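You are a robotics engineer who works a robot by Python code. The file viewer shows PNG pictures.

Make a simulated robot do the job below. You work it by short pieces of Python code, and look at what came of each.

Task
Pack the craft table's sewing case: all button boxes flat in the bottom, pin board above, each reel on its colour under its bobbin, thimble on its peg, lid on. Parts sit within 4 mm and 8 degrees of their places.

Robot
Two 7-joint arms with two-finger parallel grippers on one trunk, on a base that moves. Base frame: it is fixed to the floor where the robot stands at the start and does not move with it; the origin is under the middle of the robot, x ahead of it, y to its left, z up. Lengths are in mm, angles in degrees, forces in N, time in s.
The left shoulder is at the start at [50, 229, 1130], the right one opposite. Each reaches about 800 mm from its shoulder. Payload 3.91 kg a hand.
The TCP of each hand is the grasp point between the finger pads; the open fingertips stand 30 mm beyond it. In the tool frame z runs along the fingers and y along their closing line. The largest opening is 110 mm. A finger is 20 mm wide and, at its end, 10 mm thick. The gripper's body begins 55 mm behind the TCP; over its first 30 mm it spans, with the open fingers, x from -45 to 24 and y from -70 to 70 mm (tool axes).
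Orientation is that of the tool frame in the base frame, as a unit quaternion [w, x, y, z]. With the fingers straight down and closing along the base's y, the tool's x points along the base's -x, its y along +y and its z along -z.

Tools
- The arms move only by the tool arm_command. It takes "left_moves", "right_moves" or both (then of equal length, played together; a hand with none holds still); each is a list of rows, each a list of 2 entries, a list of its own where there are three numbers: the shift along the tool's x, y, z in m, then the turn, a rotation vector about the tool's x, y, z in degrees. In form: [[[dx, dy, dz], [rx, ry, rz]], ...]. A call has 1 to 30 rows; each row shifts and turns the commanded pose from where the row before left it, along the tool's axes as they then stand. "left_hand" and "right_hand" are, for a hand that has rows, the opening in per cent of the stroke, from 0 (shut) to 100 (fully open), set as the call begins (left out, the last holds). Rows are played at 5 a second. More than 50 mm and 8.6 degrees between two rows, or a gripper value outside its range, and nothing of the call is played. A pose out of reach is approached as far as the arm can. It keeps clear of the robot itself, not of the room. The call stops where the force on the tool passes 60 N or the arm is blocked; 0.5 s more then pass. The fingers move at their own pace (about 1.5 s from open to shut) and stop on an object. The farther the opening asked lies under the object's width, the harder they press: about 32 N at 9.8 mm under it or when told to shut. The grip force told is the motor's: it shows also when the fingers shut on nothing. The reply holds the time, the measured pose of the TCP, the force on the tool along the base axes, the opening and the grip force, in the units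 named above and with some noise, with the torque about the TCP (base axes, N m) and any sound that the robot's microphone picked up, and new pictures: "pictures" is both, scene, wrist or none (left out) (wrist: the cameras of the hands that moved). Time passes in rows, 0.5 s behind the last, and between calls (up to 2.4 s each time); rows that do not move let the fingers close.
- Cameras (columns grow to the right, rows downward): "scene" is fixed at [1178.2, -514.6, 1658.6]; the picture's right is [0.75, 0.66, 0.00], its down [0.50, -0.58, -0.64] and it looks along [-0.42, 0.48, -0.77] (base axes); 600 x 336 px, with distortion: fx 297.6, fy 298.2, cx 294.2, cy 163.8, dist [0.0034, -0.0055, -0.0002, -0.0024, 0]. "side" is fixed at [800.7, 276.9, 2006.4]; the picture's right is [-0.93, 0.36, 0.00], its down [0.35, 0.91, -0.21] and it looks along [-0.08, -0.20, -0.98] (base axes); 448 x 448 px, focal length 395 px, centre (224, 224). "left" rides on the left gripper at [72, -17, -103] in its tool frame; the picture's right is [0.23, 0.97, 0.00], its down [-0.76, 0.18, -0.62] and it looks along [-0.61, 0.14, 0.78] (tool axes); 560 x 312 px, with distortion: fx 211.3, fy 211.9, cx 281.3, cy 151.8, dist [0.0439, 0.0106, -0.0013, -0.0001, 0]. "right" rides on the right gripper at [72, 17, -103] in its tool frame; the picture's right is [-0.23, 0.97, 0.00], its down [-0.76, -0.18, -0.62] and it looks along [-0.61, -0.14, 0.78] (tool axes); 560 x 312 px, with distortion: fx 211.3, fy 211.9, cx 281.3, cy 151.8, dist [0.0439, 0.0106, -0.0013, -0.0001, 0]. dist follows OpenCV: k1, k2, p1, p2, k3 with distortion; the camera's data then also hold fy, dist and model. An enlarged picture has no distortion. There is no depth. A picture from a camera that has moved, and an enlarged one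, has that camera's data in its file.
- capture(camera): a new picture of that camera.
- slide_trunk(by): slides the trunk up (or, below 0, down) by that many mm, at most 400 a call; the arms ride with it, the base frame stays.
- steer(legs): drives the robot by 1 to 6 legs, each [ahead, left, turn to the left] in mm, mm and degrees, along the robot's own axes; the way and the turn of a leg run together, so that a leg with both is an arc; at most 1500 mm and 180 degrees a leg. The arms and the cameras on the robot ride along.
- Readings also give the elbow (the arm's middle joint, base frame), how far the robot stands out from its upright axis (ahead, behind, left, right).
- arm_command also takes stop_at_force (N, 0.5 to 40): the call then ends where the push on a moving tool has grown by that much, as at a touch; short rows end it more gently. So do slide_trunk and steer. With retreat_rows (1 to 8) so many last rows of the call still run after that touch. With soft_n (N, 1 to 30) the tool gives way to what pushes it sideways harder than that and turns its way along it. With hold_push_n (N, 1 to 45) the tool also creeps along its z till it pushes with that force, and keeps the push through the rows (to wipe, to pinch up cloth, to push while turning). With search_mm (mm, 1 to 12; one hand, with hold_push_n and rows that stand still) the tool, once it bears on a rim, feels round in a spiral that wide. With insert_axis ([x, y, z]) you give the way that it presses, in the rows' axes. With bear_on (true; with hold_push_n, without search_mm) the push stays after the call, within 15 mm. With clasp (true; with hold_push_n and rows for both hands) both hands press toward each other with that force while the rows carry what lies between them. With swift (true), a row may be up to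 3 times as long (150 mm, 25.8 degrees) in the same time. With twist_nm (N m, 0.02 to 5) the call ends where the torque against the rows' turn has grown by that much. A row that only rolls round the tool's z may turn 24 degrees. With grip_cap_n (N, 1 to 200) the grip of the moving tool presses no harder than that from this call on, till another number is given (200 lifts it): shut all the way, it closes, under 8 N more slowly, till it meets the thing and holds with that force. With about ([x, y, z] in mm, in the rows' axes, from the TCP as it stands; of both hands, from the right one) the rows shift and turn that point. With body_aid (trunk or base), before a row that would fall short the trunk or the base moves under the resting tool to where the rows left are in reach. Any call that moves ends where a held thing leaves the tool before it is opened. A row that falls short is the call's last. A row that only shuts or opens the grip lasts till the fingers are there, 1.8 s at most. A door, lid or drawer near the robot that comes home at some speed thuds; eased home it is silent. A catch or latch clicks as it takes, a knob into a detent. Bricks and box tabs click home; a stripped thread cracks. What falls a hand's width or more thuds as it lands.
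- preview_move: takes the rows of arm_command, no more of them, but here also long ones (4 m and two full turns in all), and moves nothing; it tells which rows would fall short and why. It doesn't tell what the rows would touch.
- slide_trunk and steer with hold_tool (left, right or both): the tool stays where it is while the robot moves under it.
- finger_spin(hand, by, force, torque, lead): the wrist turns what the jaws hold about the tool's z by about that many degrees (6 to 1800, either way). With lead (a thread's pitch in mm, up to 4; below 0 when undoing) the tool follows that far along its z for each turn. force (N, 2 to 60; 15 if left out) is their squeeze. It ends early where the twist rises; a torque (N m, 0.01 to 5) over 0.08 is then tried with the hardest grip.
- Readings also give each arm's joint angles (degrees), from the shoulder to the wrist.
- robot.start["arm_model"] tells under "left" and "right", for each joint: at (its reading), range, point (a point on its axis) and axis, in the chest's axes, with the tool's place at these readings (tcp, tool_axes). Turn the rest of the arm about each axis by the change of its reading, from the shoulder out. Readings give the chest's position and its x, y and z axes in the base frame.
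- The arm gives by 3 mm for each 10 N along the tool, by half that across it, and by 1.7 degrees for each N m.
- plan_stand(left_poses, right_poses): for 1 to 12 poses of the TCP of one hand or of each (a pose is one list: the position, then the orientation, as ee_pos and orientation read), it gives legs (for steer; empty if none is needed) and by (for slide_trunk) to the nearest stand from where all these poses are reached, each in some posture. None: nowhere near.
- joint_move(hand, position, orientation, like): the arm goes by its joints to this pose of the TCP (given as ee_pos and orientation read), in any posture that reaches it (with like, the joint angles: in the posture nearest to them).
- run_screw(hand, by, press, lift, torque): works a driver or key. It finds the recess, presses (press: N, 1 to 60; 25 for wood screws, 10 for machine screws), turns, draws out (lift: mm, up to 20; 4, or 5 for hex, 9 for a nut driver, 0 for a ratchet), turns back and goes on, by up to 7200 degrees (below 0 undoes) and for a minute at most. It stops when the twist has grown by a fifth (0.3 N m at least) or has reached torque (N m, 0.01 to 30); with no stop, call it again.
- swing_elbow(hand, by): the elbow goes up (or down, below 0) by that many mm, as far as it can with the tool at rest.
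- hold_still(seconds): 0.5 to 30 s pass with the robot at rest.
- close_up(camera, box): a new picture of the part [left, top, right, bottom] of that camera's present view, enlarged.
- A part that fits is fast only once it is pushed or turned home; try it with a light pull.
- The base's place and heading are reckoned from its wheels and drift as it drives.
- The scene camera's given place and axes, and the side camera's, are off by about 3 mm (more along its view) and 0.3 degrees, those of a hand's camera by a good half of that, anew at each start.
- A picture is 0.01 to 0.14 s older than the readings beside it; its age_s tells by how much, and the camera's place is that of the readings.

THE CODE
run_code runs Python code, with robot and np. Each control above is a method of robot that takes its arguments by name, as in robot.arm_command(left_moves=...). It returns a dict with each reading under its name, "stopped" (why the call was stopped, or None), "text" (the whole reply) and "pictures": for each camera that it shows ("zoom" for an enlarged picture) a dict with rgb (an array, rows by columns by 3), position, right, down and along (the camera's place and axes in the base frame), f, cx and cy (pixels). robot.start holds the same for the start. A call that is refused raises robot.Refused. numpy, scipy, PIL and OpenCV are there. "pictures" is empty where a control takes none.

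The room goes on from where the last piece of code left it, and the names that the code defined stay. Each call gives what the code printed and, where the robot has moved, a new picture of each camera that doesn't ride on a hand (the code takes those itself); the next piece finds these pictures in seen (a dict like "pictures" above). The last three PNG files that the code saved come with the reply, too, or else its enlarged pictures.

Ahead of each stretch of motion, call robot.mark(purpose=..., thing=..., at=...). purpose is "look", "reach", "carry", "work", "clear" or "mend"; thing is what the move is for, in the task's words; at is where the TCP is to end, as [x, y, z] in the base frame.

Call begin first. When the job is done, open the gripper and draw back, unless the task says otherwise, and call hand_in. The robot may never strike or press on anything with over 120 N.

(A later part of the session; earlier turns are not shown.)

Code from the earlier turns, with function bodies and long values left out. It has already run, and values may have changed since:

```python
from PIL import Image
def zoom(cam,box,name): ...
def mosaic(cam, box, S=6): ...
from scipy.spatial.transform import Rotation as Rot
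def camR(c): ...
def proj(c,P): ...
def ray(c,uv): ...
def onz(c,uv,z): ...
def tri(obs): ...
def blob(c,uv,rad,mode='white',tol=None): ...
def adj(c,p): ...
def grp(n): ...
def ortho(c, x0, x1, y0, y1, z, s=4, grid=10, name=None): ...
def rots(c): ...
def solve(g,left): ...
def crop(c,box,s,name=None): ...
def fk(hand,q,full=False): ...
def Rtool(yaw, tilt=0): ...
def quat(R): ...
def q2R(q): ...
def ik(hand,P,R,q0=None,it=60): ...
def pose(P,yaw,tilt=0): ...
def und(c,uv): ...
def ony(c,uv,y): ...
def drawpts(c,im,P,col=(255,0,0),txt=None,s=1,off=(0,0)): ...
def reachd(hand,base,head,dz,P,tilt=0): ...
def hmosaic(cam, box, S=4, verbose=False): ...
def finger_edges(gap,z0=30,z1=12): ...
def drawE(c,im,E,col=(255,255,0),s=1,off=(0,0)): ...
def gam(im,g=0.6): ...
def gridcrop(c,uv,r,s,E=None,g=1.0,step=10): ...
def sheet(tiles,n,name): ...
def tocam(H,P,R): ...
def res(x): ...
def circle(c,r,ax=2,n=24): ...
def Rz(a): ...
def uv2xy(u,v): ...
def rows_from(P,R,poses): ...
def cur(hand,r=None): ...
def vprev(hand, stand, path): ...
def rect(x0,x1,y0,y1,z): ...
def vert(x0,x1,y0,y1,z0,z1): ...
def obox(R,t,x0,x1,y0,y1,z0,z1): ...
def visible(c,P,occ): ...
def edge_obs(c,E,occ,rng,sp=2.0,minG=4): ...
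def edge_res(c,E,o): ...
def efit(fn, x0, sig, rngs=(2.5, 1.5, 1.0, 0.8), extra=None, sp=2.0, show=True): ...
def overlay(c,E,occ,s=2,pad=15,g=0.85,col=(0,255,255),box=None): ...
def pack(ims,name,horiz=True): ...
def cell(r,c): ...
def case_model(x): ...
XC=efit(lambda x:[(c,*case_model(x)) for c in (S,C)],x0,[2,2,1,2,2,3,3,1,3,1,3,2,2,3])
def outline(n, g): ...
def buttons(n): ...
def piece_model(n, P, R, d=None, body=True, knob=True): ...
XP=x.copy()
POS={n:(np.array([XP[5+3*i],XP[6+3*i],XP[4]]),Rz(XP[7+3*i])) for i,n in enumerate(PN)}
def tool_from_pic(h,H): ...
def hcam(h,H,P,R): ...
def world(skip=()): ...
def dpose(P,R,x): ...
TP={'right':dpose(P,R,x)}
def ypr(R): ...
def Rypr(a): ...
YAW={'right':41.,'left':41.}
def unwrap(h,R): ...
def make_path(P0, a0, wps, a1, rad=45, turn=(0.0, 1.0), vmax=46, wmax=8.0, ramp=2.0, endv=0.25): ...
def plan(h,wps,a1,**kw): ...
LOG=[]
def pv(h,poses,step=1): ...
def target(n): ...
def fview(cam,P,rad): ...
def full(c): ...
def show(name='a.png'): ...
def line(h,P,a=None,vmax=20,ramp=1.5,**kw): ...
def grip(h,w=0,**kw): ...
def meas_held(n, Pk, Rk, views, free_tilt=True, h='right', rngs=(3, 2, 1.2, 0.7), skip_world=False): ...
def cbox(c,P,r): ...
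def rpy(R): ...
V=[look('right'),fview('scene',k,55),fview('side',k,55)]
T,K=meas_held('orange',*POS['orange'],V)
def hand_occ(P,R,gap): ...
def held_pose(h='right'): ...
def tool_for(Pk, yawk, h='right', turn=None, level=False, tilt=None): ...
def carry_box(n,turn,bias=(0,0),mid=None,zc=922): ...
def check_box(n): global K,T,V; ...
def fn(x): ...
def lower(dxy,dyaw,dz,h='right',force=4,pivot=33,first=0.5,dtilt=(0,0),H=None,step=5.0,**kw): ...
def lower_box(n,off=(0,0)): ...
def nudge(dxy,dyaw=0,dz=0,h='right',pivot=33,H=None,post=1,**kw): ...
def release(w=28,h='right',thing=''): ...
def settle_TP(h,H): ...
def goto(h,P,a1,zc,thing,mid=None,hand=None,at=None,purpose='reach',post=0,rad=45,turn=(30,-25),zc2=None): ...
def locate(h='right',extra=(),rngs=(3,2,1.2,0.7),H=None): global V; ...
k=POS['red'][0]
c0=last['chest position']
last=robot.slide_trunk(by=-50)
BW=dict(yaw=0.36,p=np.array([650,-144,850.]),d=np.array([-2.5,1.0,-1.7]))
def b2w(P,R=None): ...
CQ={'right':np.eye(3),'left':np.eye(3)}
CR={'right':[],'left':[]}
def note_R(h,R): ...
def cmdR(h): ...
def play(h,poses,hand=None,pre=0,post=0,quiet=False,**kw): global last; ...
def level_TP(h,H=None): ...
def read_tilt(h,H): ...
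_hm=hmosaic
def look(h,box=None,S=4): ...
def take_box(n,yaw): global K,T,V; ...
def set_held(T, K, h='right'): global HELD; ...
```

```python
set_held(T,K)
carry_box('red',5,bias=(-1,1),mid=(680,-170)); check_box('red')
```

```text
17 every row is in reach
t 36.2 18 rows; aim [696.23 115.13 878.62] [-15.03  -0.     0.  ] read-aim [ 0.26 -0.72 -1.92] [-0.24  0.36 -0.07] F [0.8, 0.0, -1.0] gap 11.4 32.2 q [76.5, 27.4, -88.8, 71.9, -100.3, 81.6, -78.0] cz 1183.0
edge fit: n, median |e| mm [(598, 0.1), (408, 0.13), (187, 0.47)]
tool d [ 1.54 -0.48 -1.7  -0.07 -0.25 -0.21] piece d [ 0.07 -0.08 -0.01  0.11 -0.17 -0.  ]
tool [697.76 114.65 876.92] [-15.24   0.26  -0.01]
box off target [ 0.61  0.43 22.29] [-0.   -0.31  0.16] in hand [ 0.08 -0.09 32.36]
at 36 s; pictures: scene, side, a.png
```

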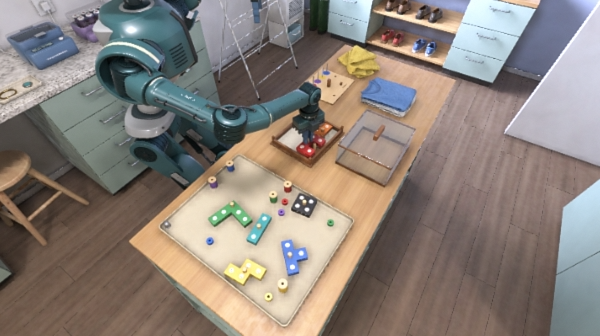

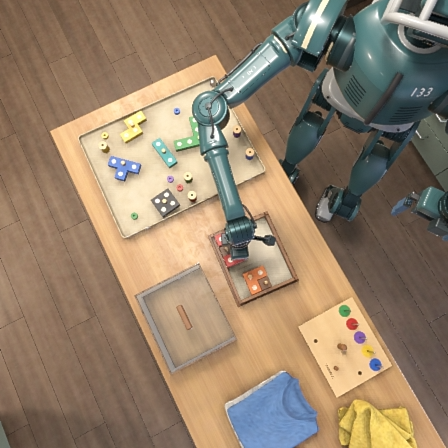

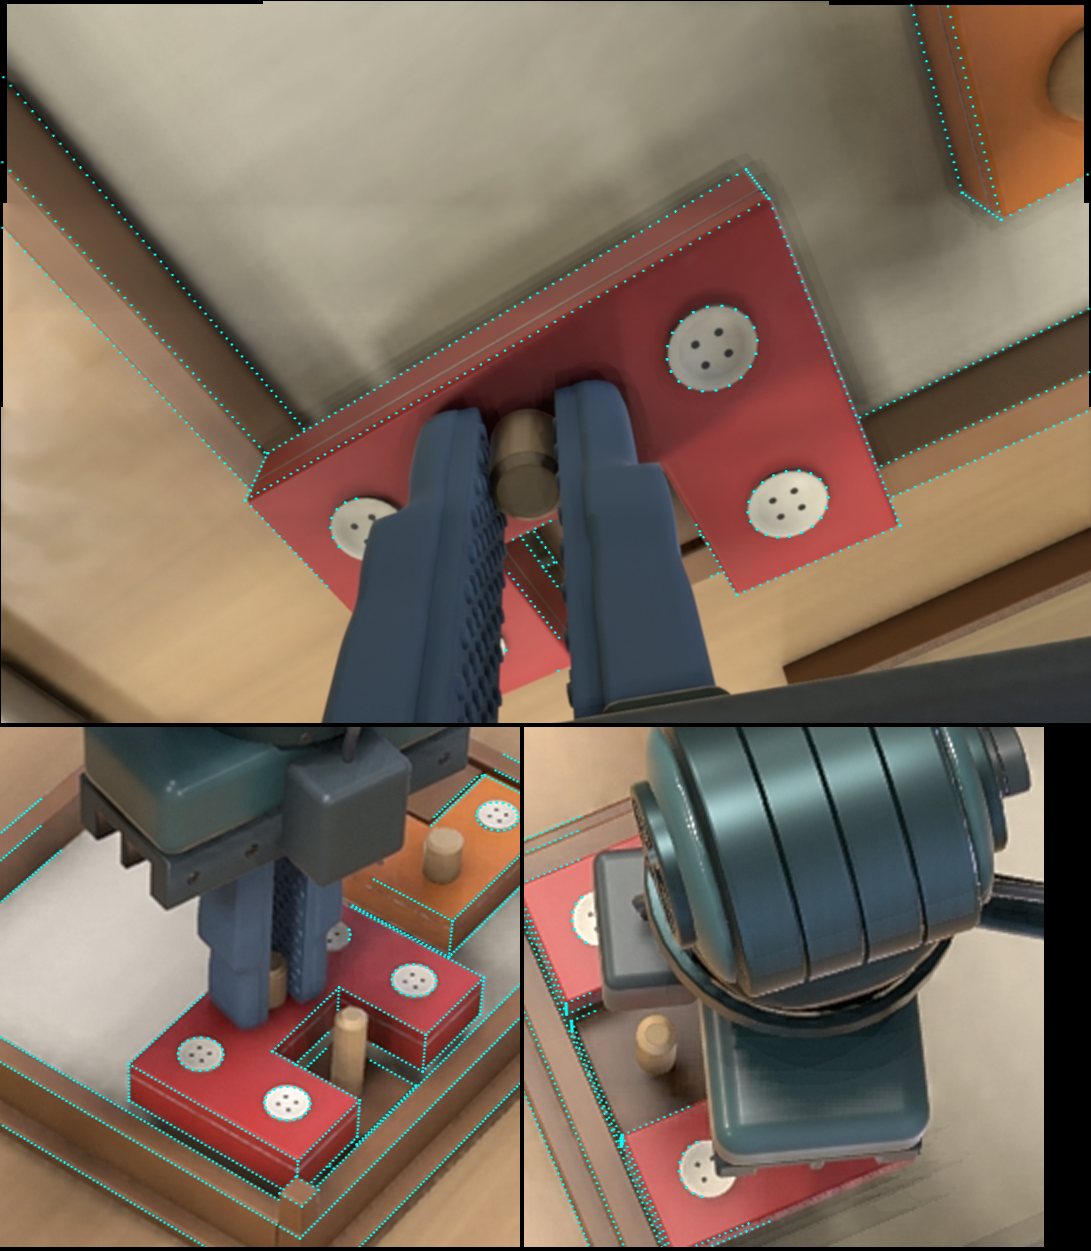

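```python
lower_box('red'); check_box('red')
```

```text
t 37.9 7 rows; aim [697.25 114.17 854.33] [-15.05   0.08   0.02] read-aim [-0.26 -0.86 -0.03] [-0.21  0.28 -0.09] F [0.8, 0.1, -0.5] gap 11.4 31.9 q [74.5, 26.6, -89.5, 70.3, -101.3, 79.4, -78.5] cz 1183.0
edge fit: n, median |e| mm [(641, 0.12), (250, 0.19), (185, 0.43)]
tool d [-0.57  0.21  0.16 -0.12 -0.56 -0.4 ] piece d [ 0.18  0.07  0.35  0.08 -0.38 -0.17]
tool [696.68 114.38 854.49] [-15.45   0.65   0.04]
box off target [-0.39  0.27  0.21] [-0.17 -0.69  0.22] in hand [ 0.24  0.   32.01]
at 38 s; pictures: scene, side, a.png
```

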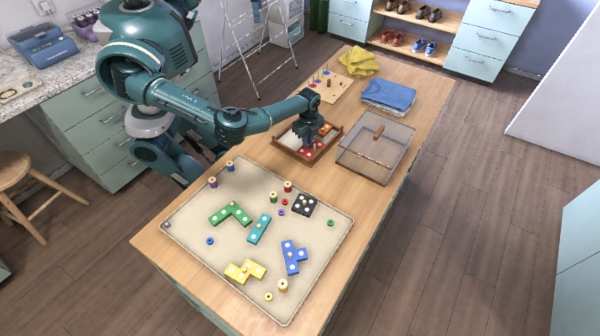

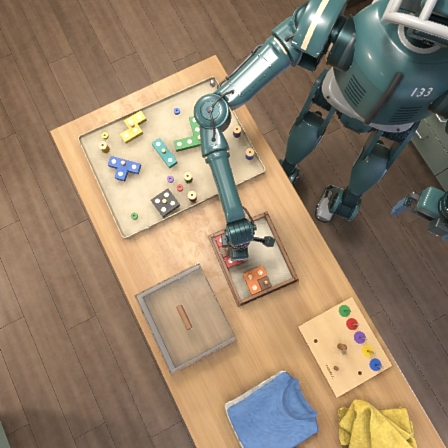

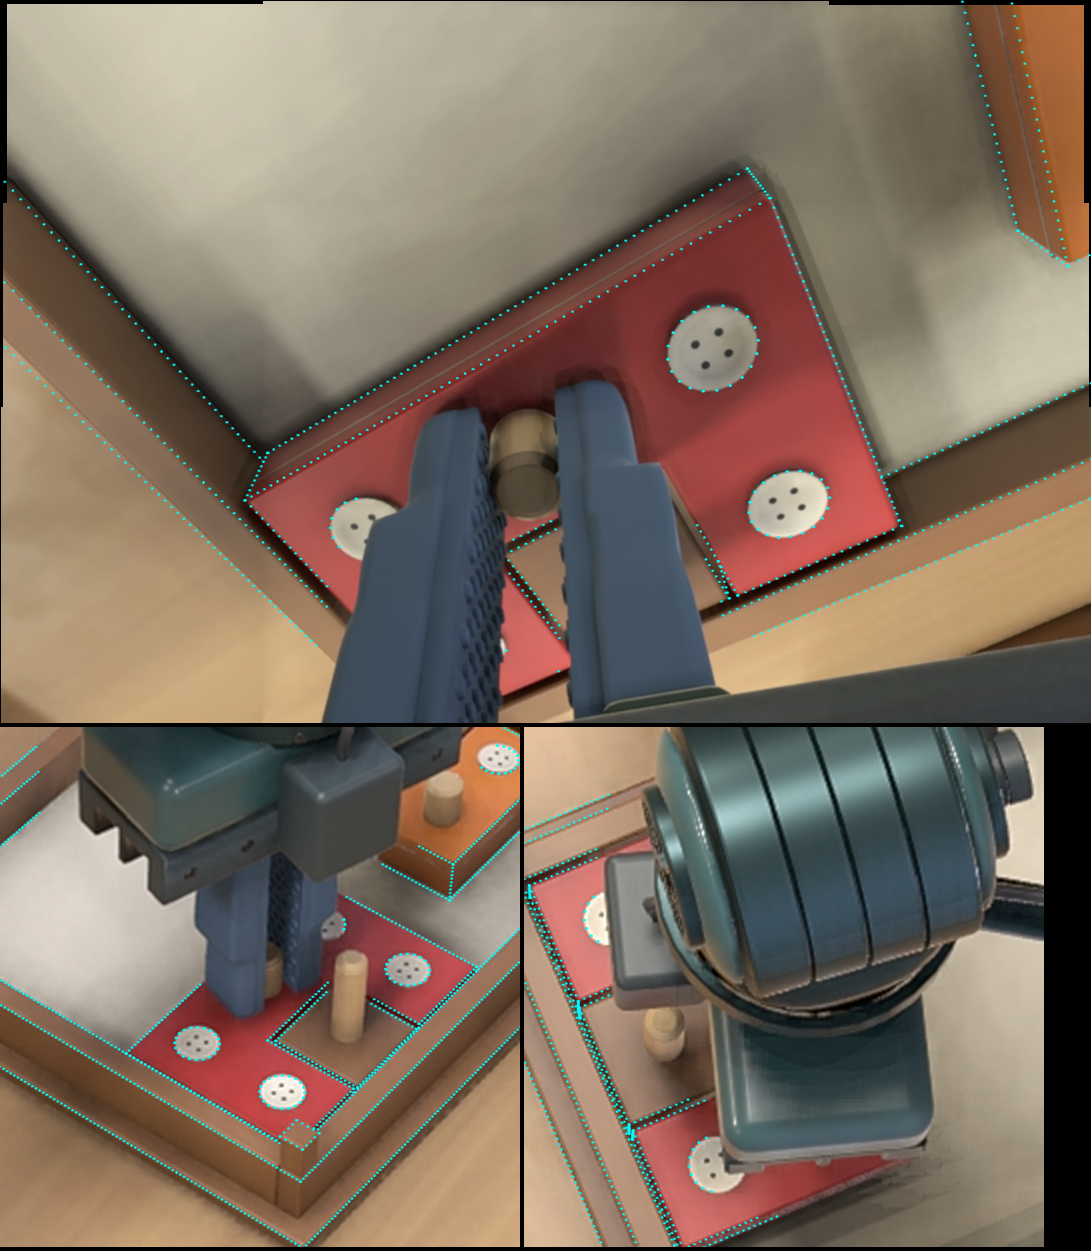

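```python
def leave_box(n):
    set_held(T,K); POS[n]=(np.r_[K[0][:2],XC[5]+17],Rz(rpy(K[1])[0])); release(28,thing=n+' button box')
def reach_box(n,yaw,dz=0,mid=None,tilt=0):
    k=POS[n][0]; goto('right',k+[0,0,33+dz],(yaw,tilt,0),915,n+' button box',mid=mid,rad=50); locate(); settle_TP('right',None)
    print('off',TP['right'][0]-k-[0,0,33])
def grip_box(n):
    global V,T,K
    k=POS[n][0]; grip('right',0); V=[look('right'),fview('scene',k,65)]
    T,K=meas_held(n,*POS[n],V); print('tool',T[0],ypr(T[1]),'box',K[0]-k,rpy(K[1]),'in hand',(K[0]-T[0])@T[1])
leave_box('red'); reach_box('green',15,dz=-0.7)
```

```text
14 every row is in reach
t 41.8 14 rows; aim [ 681.49 -253.86  851.96] [15. -0.  0.] read-aim [-1.27 -2.94  1.44] [-0.28  0.09 -0.24] F [1.1, 0.3, 0.3] gap 27.9 0.0 q [64.8, 93.6, -94.2, 120.1, -104.5, 64.1, -123.3] cz 1183.0
edge fit: n, median |e| mm [(272, 0.04)]
tool d [-1.28 -1.89  1.63 -0.06 -0.03 -0.17] [0.13 0.11 0.17 0.09 0.09 0.12]
off [-1.28 -1.91  0.93]
at 42 s; pictures: scene, side, a.png
```

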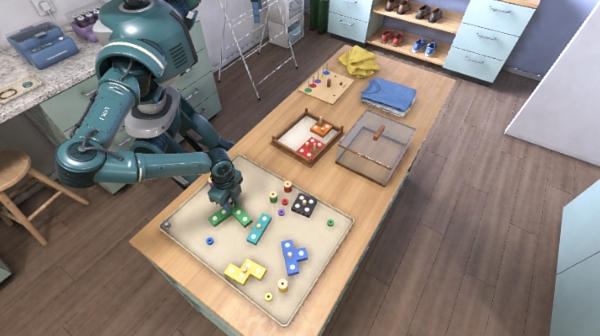

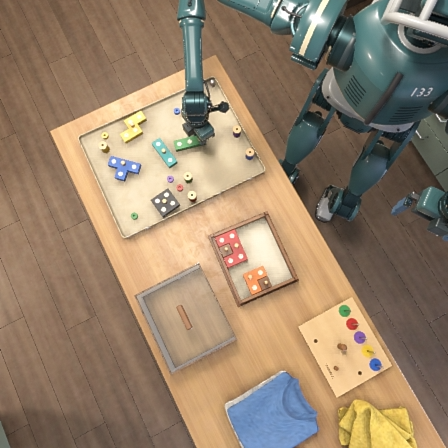

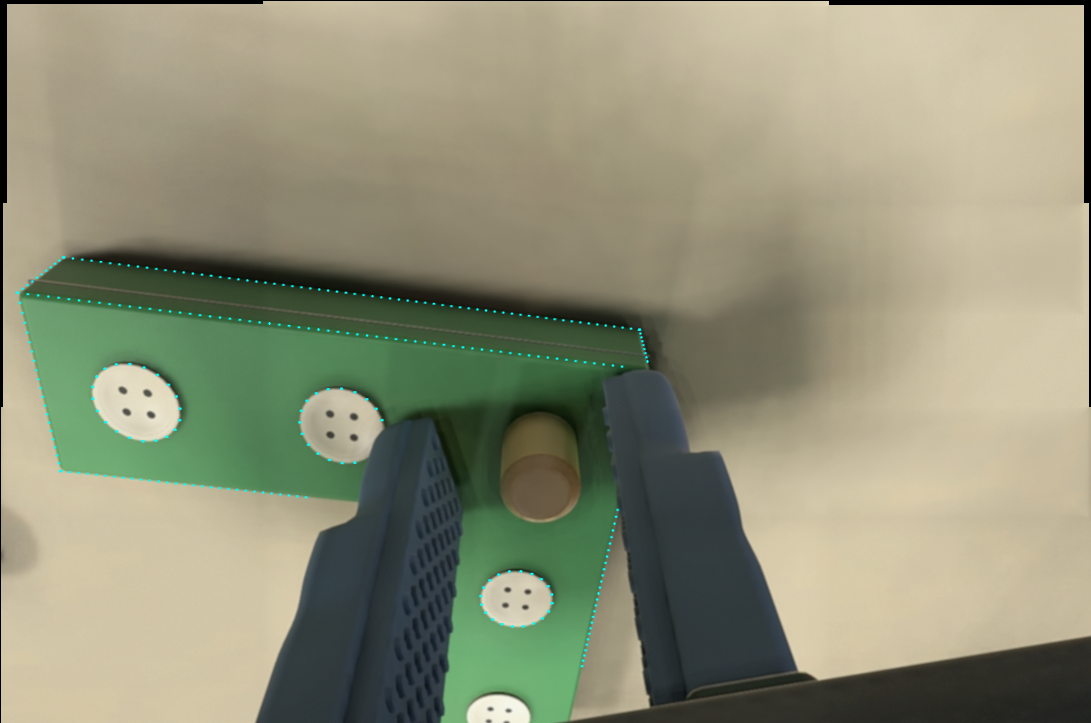

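```python
def grip_at(P,h='right',n=4,w=0):
    R=TP[h][1]
    if np.linalg.norm(np.array(P)-TP[h][0])<0.9: return grip(h,w)
    return play(h,[(np.array(P,float),R)],hand=w,post=n-1)
def grip_box(n):
    global V,T,K
    k=POS[n][0]; grip_at(k+[0,0,32.8]); V=[look('right'),fview('scene',k,80)]
    T,K=meas_held(n,*POS[n],V); print('tool',T[0],ypr(T[1]),'box',K[0]-k,rpy(K[1]),'in hand',(K[0]-T[0])@T[1])
grip_box('green')
```

```text
t 42.7 4 rows; aim [ 681.49 -253.86  852.46] [14.96  0.02 -0.04] read-aim [0.7  0.97 0.84] [-0.24  0.06 -0.21] F [-0.4, -0.1, 2.2] gap 11.7 31.9 q [64.8, 93.2, -94.0, 119.8, -104.5, 64.3, -123.2] cz 1183.0
edge fit: n, median |e| mm [(254, 0.05), (457, 0.08)]
tool d [-0.98  0.69 -0.   -0.36  0.03  0.15] piece d [ 0.96 -0.04 -0.93 -0.33  0.27  0.36]
tool [ 680.51 -253.17  852.45] [15.11 -0.1  -0.38] box [-0.02  0.65 -0.93] [174.51  -0.24   0.35] in hand [-0.98 -0.06 33.73]
at 43 s; pictures: scene, side, a.png
```

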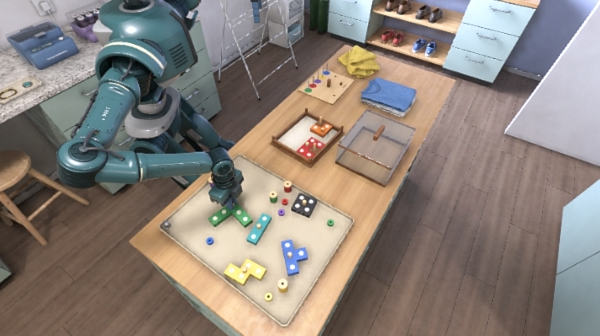

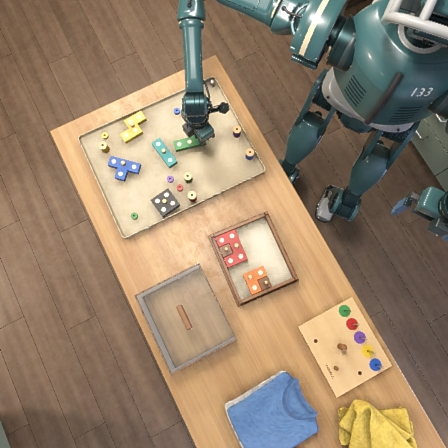

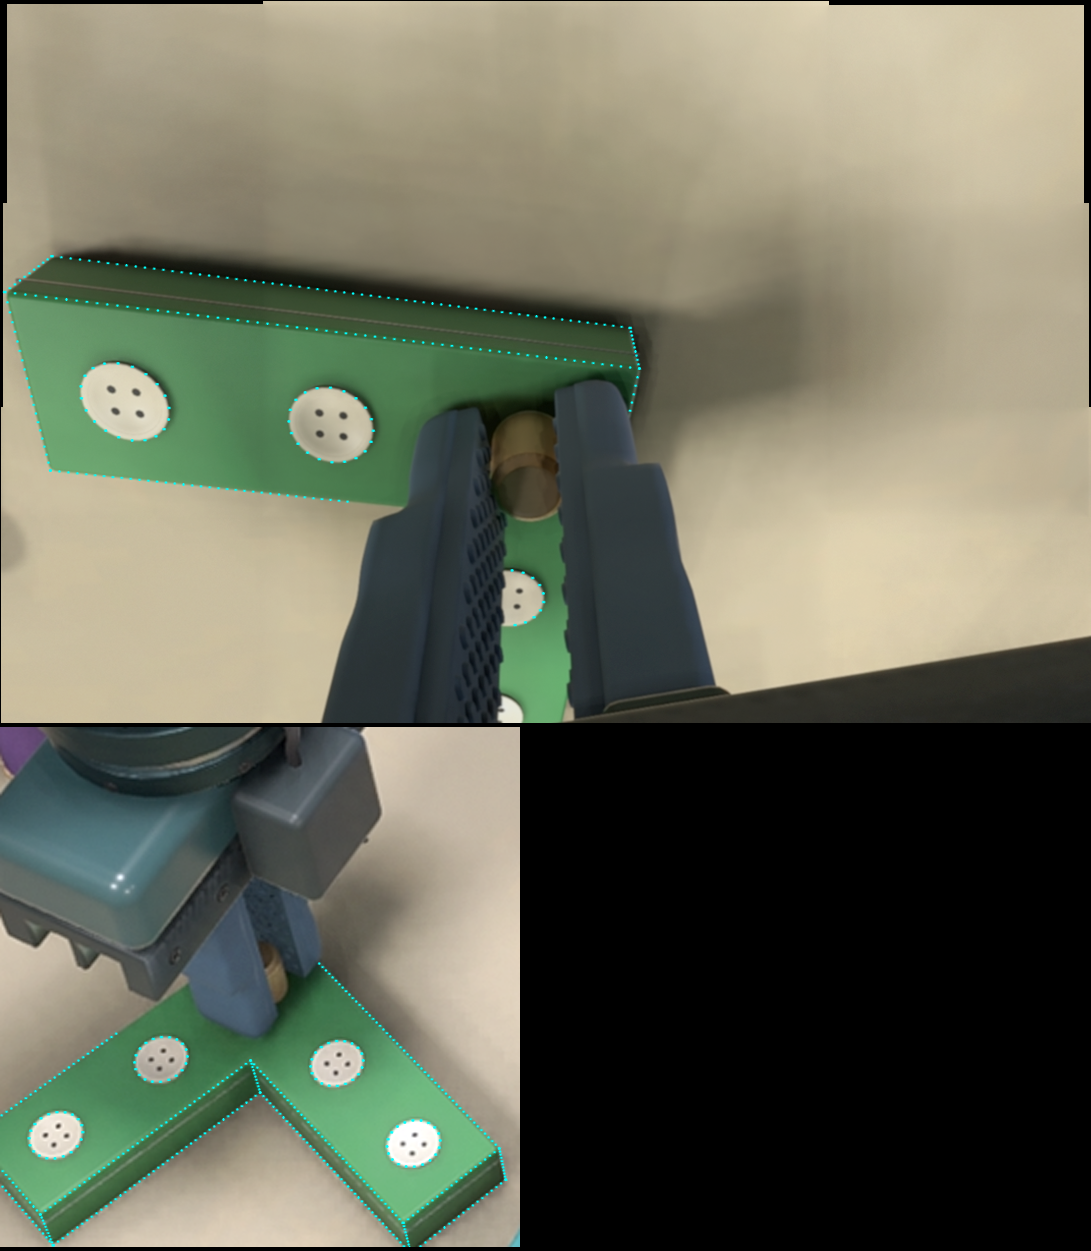

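```python
def meas_held(n,Pk,Rk,views,h='right',rngs=(3,2,1.2,0.7),rest=None):
    P,R=TP[h]; E,occ=world(skip=(n,)); gap=last[h+'_finger_gap']+1.5; H=views[0]; rt=ypr(cur(h)[1])[1:]*0.4+0.6*ypr(tool_from_pic(h,H)[1])[1:]
    def fn(x):
        p,r=dpose(P,R,x[:6]); pk,rk=dpose(Pk+x[:3],Rk,x[6:]); e,o=piece_model(n,pk,rk); oc=occ+o+hand_occ(p,r,gap)
        return [(hcam(h,H,p,r),np.concatenate([E,e]),oc)]+[(c,e,oc) for c in views[1:]]
    def extra(x):
        o=(ypr(dpose(P,R,x[:6])[1])[1:]-rt)/0.12
        return o if rest is None else np.r_[o,(Pk[2]+x[2]+x[8]-rest)/0.08]
    x=efit(fn,np.zeros(12),[2,2,2,.4,.4,.5,2,2,1.5,1.5,1.5,2],rngs=rngs,sp=1.5,extra=extra)
    print('tool d',x[:6],'piece d',x[6:])
    m=fn(x); ims=[overlay(*m[0],s=1,box=full(H))]
    if len(m)>1: ims.append(pack([overlay(q[0],np.concatenate([q[1]]+([E] if Pk[1]>0 else [])),q[2],s=2,box=cbox(q[0],Pk,130)) for q in m[1:]],None))
    pack(ims,'a.png',False)
    return dpose(P,R,x[:6]),dpose(Pk+x[:3],Rk,x[6:])
def survey(ns,name=None):
    global SV
    c0=np.array([XC[0],XC[1],820]); SV=[fview('side',c0,135),fview('scene',c0,135)]
    ho=hand_occ(*TP['right'],30)
    def fn(x):
        xc=XC.copy(); xc[:3]+=x[:3]; E,occ=case_model(xc); Es=[]
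        for i,n in enumerate(ns):
            e,o=piece_model(n,POS[n][0]+[x[4+3*i],x[5+3*i],x[3]],Rz(x[6+3*i])@POS[n][1]); occ=occ+o
            Es.append(e)
        nb=[e[-20*len(buttons(n)):] for e,n in zip(Es,ns)]
        return [(SV[0],np.concatenate([E[16:]]+nb),occ+ho),(SV[1],np.concatenate([E]+nb),occ+ho)]
    x=efit(fn,np.zeros(4+3*len(ns)),[1,1,.5,.5]+[1,1,1]*len(ns),rngs=(1.5,1,0.7),sp=1.5); print('case moved',x[:3],'z',x[3])
    for i,n in enumerate(ns):
        POS[n]=(POS[n][0]+[x[4+3*i],x[5+3*i],0],Rz(x[6+3*i])@POS[n][1]); print(n,'off',(POS[n][0]-target(n))[:2],round(rpy(POS[n][1])[0]-XC[2],2))
    if name: pack([c['rgb'] for c in SV],name)
survey(['orange','red'])
T,K=meas_held('green',*POS['green'],V,rest=XP[4]); set_held(T,K); print(HELD[0])
def carry_box(n,turn,bias=(0,0),mid=None,zc=922,dz=24.5,tilt=(0,0)):
    t=target(n); Pt,a1=tool_for(t+[bias[0]-1.2,bias[1]+0.7,dz+1.2],XC[2]+0.1,turn=turn,tilt=tilt); P=TP['right'][0]
    robot.mark(purpose='carry',thing=n+' button box',at=[float(v) for v in Pt-[0,0,dz]])
    w=[np.r_[P[:2],zc+8]]+([np.r_[mid,zc+8]] if mid is not None else [])+[np.r_[Pt[:2],zc+8],Pt]
    ps=plan('right',w,a1,rad=45,turn=(35,-35)); s=pv('right',ps,2 if len(ps)>30 else 1); print(len(ps),s)
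    assert s.startswith('every')
    play('right',ps,post=1)
carry_box('green',-172,bias=(-0.5,-0.3),mid=(705,-40)); check_box('green')
```

```text
edge fit: n, median |e| mm [(389, 0.19), (1703, 0.08)]
case moved [-0.01  0.15 -0.  ] z 0.43591203519194294
orange off [-0.16 -0.  ] 0.21
red off [-0.15  0.35] -0.11
edge fit: n, median |e| mm [(253, 0.05), (456, 0.09)]
tool d [-0.59  0.29  1.02 -0.09 -0.09  0.12] piece d [ 1.08  0.14 -1.02 -0.16  0.18  0.28]
[-1.03 -0.06 33.82]
27 every row is in reach
t 48.5 28 rows; aim [727.66 184.18 881.79] [-157.06   -0.      0.  ] read-aim [ 2.77  2.25 -2.39] [ 0.38  0.22 -0.05] F [0.1, -0.5, -0.1] gap 11.7 31.4 q [77.5, 8.1, -84.7, 36.6, -100.0, 82.2, 47.0] cz 1179.0
edge fit: n, median |e| mm [(1114, 0.14), (405, 0.17), (139, 0.36)]
tool d [ 3.57  2.13 -2.63 -0.06 -0.03  0.45] piece d [ 0.25 -0.03  0.71 -0.44  0.06  0.57]
tool [731.23 186.31 879.17] [-156.61   -0.01    0.06]
box off target [ 2.13  2.5  23.78] [ 0.67 -0.14 -0.3 ] in hand [-0.81  0.02 33.11]
at 49 s; pictures: scene, side, a.png
```

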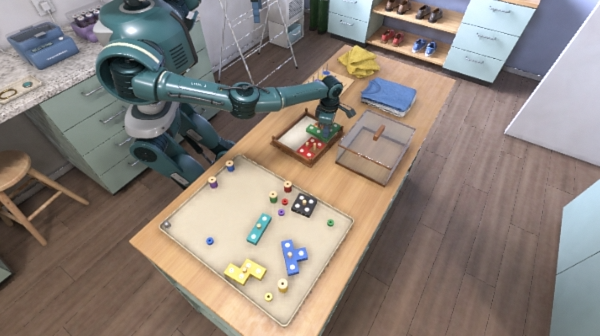

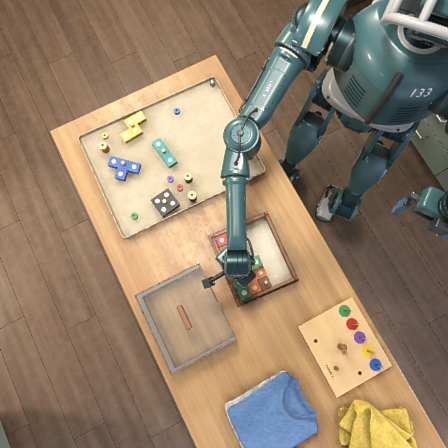

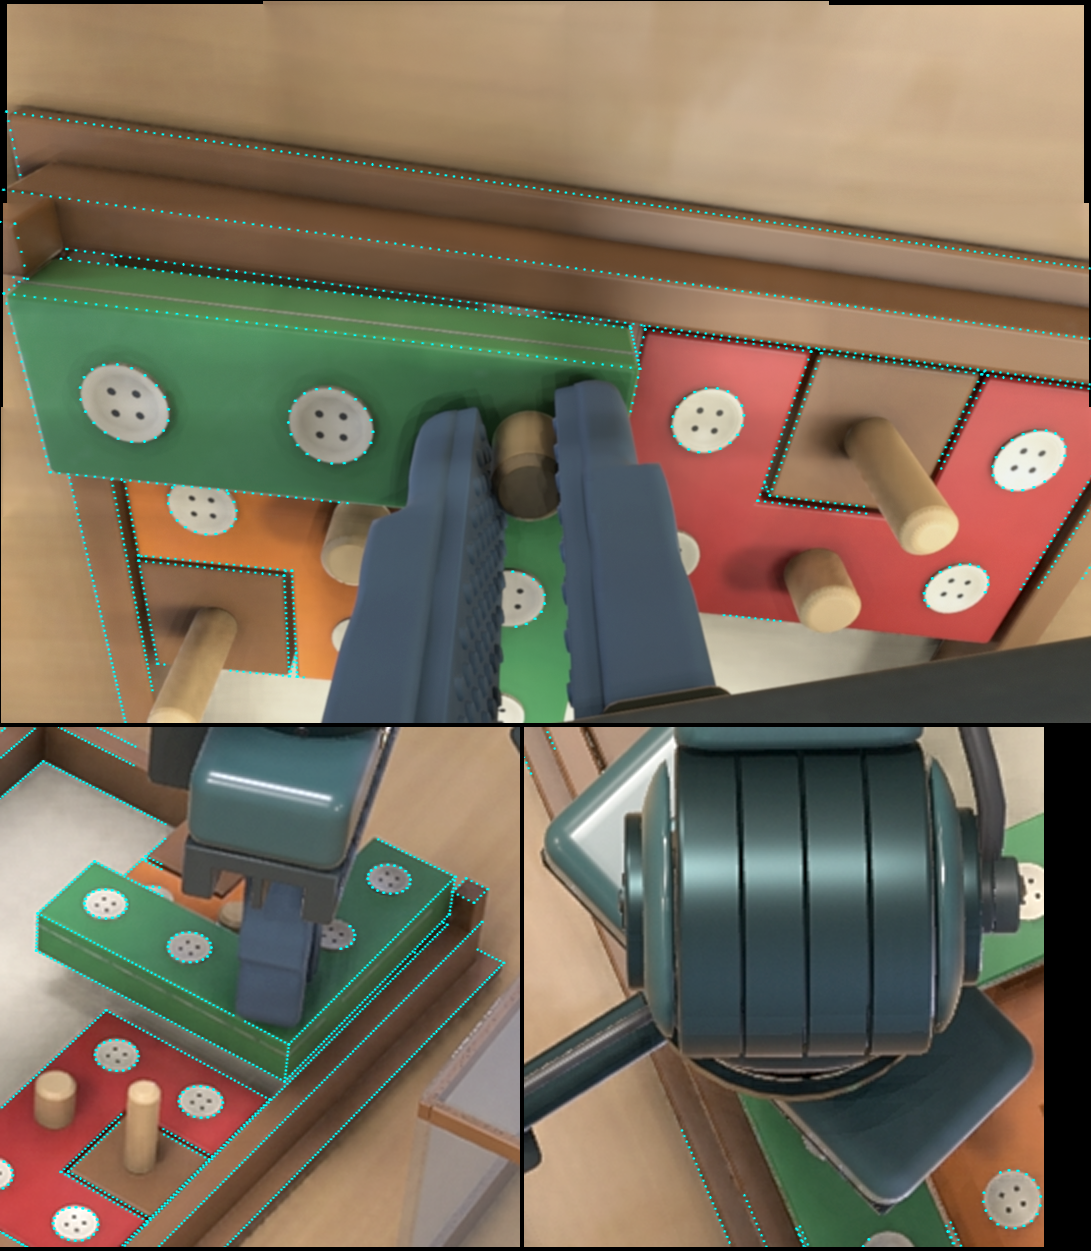

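```python
def trim_box(n,z=21.0,off=(0,0)):
    e=K[0]-target(n)-[off[0],off[1],z]; set_held(T,K); nudge(-e[:2],XC[2]-rpy(K[1])[0],-e[2]); check_box(n)
trim_box('green',21.2,off=(0,0.15))
```

```text
t 49.0 2 rows; aim [729.13 183.94 876.59] [-157.7     0.02    0.02] read-aim [-0.19  0.98  0.31] [-0.04 -0.04 -0.14] F [0.3, 0.3, -1.2] gap 11.7 31.9 q [77.2, 9.0, -84.9, 38.5, -100.2, 82.1, 49.1] cz 1179.0
edge fit: n, median |e| mm [(1109, 0.12), (405, 0.15), (142, 0.45)]
tool d [ 0.21 -0.01 -0.   -0.06 -0.15 -0.03] piece d [ 0.06  0.09 -0.18 -0.06 -0.04 -0.39]
tool [729.34 183.92 876.58] [-157.73   -0.1     0.13]
box off target [ 0.27  0.23 21.02] [-0.39 -0.18 -0.36] in hand [-0.79 -0.1  33.29]
at 49 s; pictures: scene, side, a.png
```

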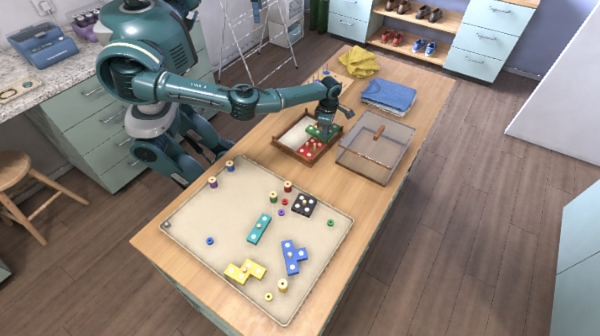

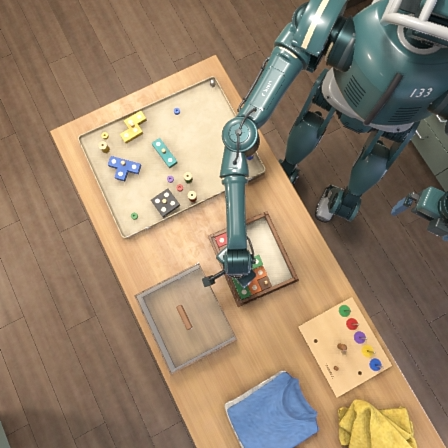

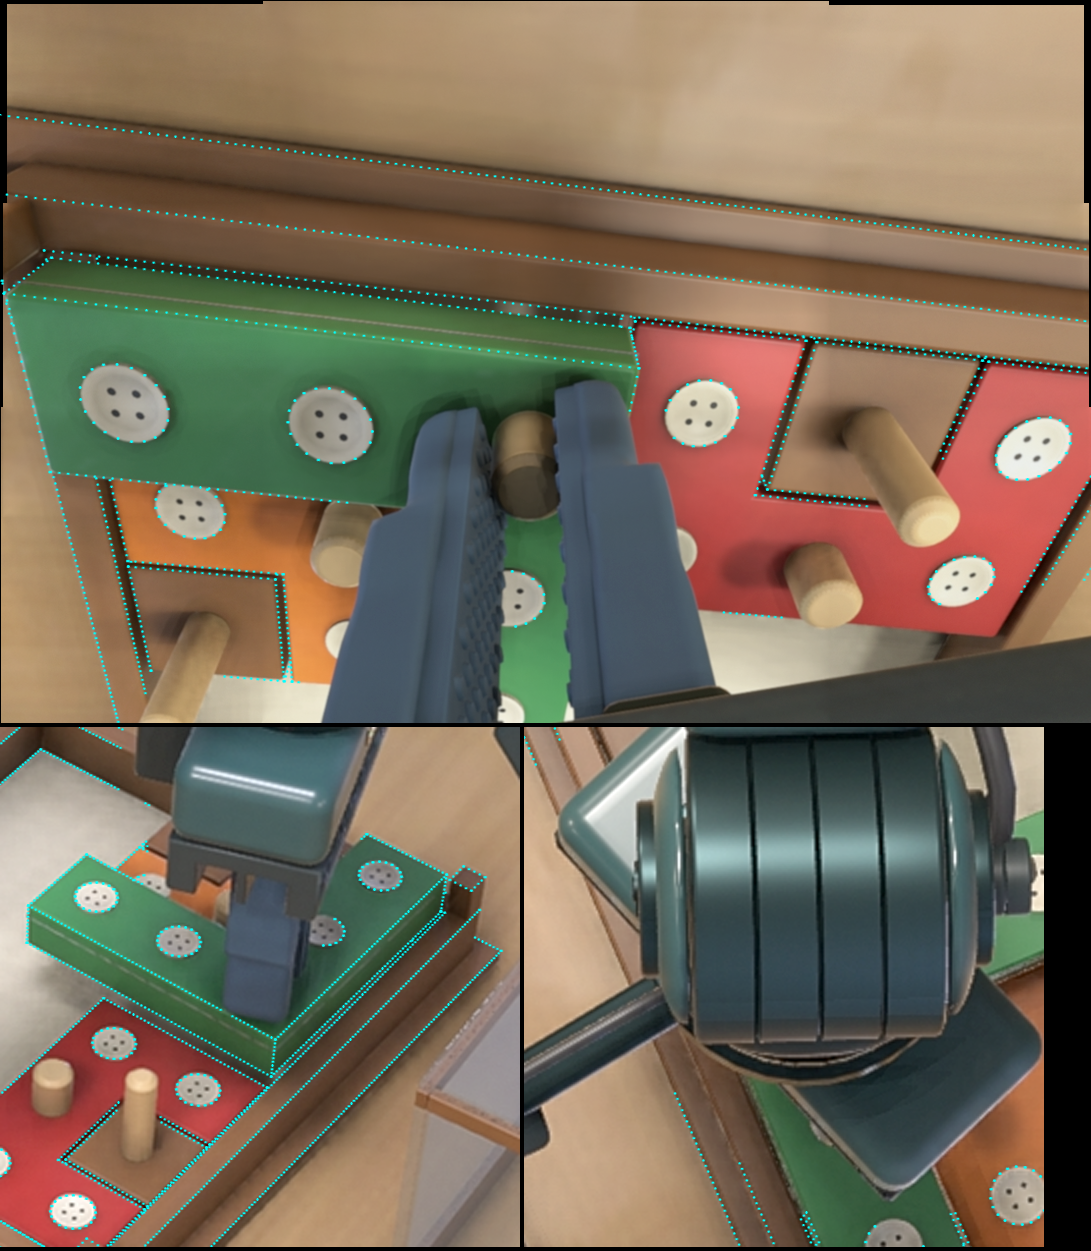

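```python
def lower_box(n,off=(0,0),gy=0.85):
    e=K[0]-target(n)-[off[0],off[1],0]; set_held(T,K)
    return lower(-e[:2],gy*(XC[2]-rpy(K[1])[0]),e[2]+0.1)
lower_box('green',off=(0,0.15)); check_box('green')
```

```text
t 50.8 7 rows; aim [729.14 183.8  855.46] [-157.36   -0.02    0.02] read-aim [-2.69  0.2   0.84] [ 0.1   0.22 -0.18] F [0.8, 0.1, -0.5] gap 11.7 31.8 q [75.4, 7.8, -85.3, 36.3, -100.6, 80.0, 47.6] cz 1179.0
edge fit: n, median |e| mm [(892, 0.14), (278, 0.15), (144, 0.37)]
tool d [-1.73 -0.18  0.83 -0.04  0.11  0.31] piece d [-0.36 -0.35 -0.01  0.77 -0.19 -0.2 ]
tool [727.41 183.62 856.29] [-157.05    0.1     0.02]
box off target [-2.09 -0.38  0.72] [-0.26 -0.4   0.41] in hand [-1.18  0.08 33.3 ]
at 51 s; pictures: scene, side, a.png
```

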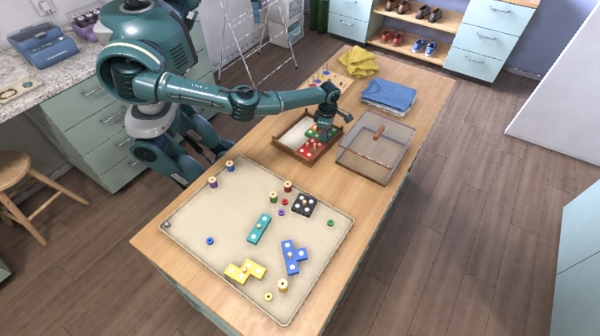

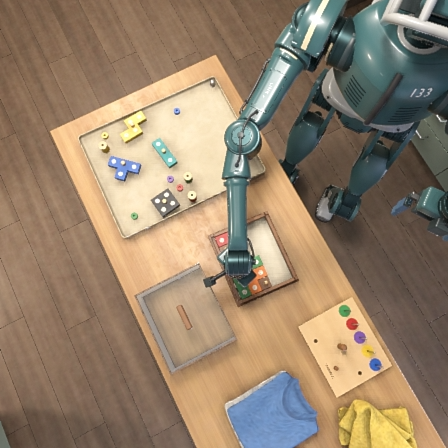

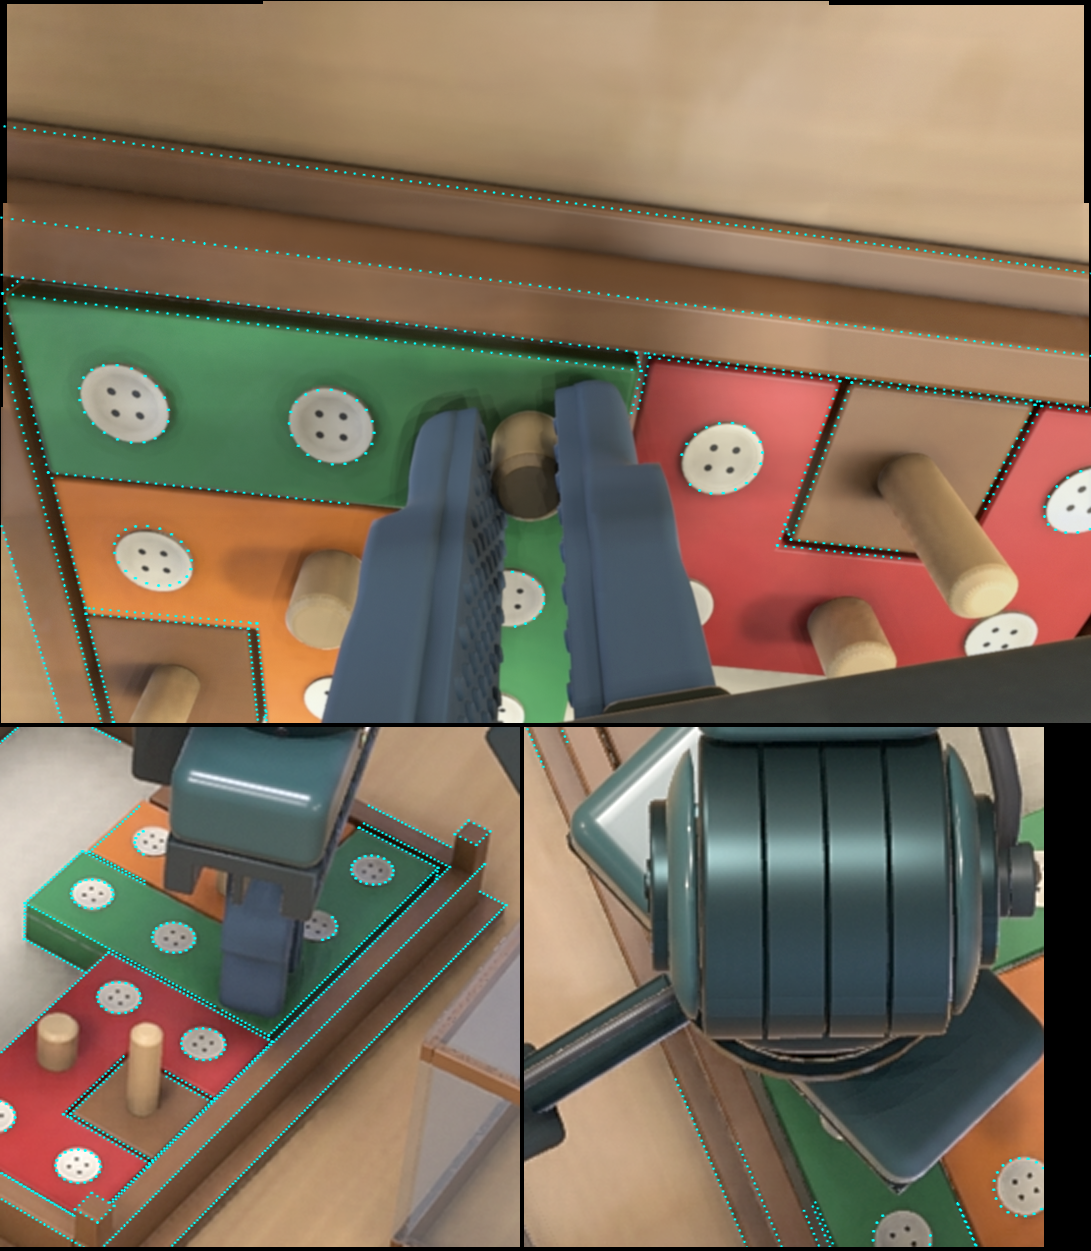

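```python
for h,tp,r in LOG:
    pf,rf=fk(h,r[h+'_joint angles']); ca=np.array(r['chest axes']).T; pf=np.array(r['chest position'])+ca@pf
    print(r['t'],r['chest position'],np.degrees([np.arctan2(ca[1,0],ca[0,0]),ca[2,0],ca[2,1]]),r['robot x, y, heading'],'read-aim',b2w(r[h+'_ee_pos'])-tp[0],'fk-read',pf-r[h+'_ee_pos'])
```

```text
14.0 [182.1, -130.5, 1227.9] [41.24  0.    0.  ] [179.7, -125.8, 41.3] read-aim [1.4  0.31 1.24] fk-read [-1.71 -0.79 -0.71]
14.9 [182.2, -130.6, 1228.0] [41.24  0.    0.01] [179.7, -125.8, 41.3] read-aim [ 0.31 -1.   -0.86] fk-read [-1.85  0.82  0.65]
15.6 [182.2, -130.5, 1227.9] [41.24  0.    0.  ] [179.6, -125.8, 41.3] read-aim [-0.49 -0.21 -0.96] fk-read [-1.11 -0.53  1.4 ]
20.1 [183.0, -130.0, 1230.3] [41.24  0.    0.01] [179.6, -125.8, 41.3] read-aim [ 1.17 -1.55 -0.86] fk-read [-0.06  0.13 -0.75]
24.2 [182.5, -130.7, 1232.3] [41.25  0.01  0.  ] [179.6, -125.8, 41.3] read-aim [-0.43 -0.39  0.85] fk-read [-0.68 -0.4   0.13]
25.1 [184.6, -130.6, 1232.8] [41.24 -0.01  0.  ] [179.7, -125.8, 41.3] read-aim [0.03 0.66 0.14] fk-read [ 0.11 -1.09 -0.39]
25.6 [184.5, -130.6, 1232.8] [41.24  0.    0.  ] [179.6, -125.8, 41.3] read-aim [-0.14  1.28 -0.02] fk-read [ 0.11 -1.   -0.29]
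29.3 [183.8, -129.3, 1234.5] [41.25  0.01  0.  ] [179.6, -125.8, 41.3] read-aim [-4.98  2.9   1.1 ] fk-read [1.85 0.77 0.62]
31.4 [182.9, -130.8, 1182.6] [41.24 -0.01  0.01] [179.6, -125.8, 41.3] read-aim [ 0.94 -0.66 -1.36] fk-read [ 0.06 -0.45  1.51]
32.2 [182.7, -130.8, 1182.6] [41.24  0.    0.  ] [179.6, -125.8, 41.3] read-aim [ 0.84 -0.66 -1.26] fk-read [-0.44 -0.82  1.27]
36.2 [182.8, -130.8, 1183.0] [41.25  0.    0.  ] [179.6, -125.8, 41.3] read-aim [ 0.26 -0.72 -1.92] fk-read [ 1.03 -0.56  1.1 ]
37.9 [182.7, -130.8, 1183.0] [41.24  0.    0.  ] [179.6, -125.8, 41.3] read-aim [-0.26 -0.86 -0.03] fk-read [-1.21  0.43  1.39]
38.5 [182.8, -130.8, 1183.0] [41.24  0.    0.  ] [179.6, -125.8, 41.3] read-aim [ 0.03 -1.   -0.19] fk-read [-1.08  0.76  1.39]
41.8 [182.7, -130.9, 1183.0] [41.24  0.    0.  ] [179.6, -125.8, 41.3] read-aim [-1.27 -2.94  1.44] fk-read [-0.22  0.56  0.76]
42.7 [182.6, -130.8, 1183.0] [41.24  0.01 -0.01] [179.7, -125.8, 41.3] read-aim [0.7  0.97 0.84] fk-read [-0.63 -1.55  0.94]
48.5 [182.5, -130.0, 1179.0] [41.25  0.    0.  ] [179.6, -125.8, 41.3] read-aim [ 2.77  2.25 -2.39] fk-read [-0.49 -0.54 -1.75]
49.0 [182.7, -130.1, 1179.0] [41.24  0.    0.01] [179.7, -125.8, 41.3] read-aim [-0.19  0.98  0.31] fk-read [-0.81 -1.58 -1.59]
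50.8 [182.6, -130.0, 1179.0] [41.24  0.    0.  ] [179.6, -125.8, 41.3] read-aim [-2.69  0.2   0.84] fk-read [-1.07 -0.08 -1.55]
at 51 s; pictures: none, as the robot has not moved
```

```python
set_held(T,K); nudge((2.1,0.5),0.2,-0.3,post=2); check_box('green')
```

```text
t 51.4 3 rows; aim [729.45 184.09 855.99] [-157.13   -0.      0.01] read-aim [-1.3  -1.48 -0.29] [-0.14  0.2  -0.17] F [0.7, 0.1, -0.2] gap 11.7 31.9 q [75.5, 7.3, -85.3, 35.0, -100.5, 79.9, 46.8] cz 1179.0
edge fit: n, median |e| mm [(914, 0.13), (274, 0.19), (132, 0.27)]
tool d [ 0.12 -0.14  0.01 -0.01 -0.04 -0.08] piece d [ 0.21 -0.29 -0.87  0.8   0.9  -0.5 ]
tool [729.57 183.95 856.  ] [-157.2    -0.03    0.04]
box off target [ 0.34 -0.31 -0.44] [-0.56  0.47  1.24] in hand [-1.12  0.42 34.17]
at 51 s; pictures: scene, side, a.png
```

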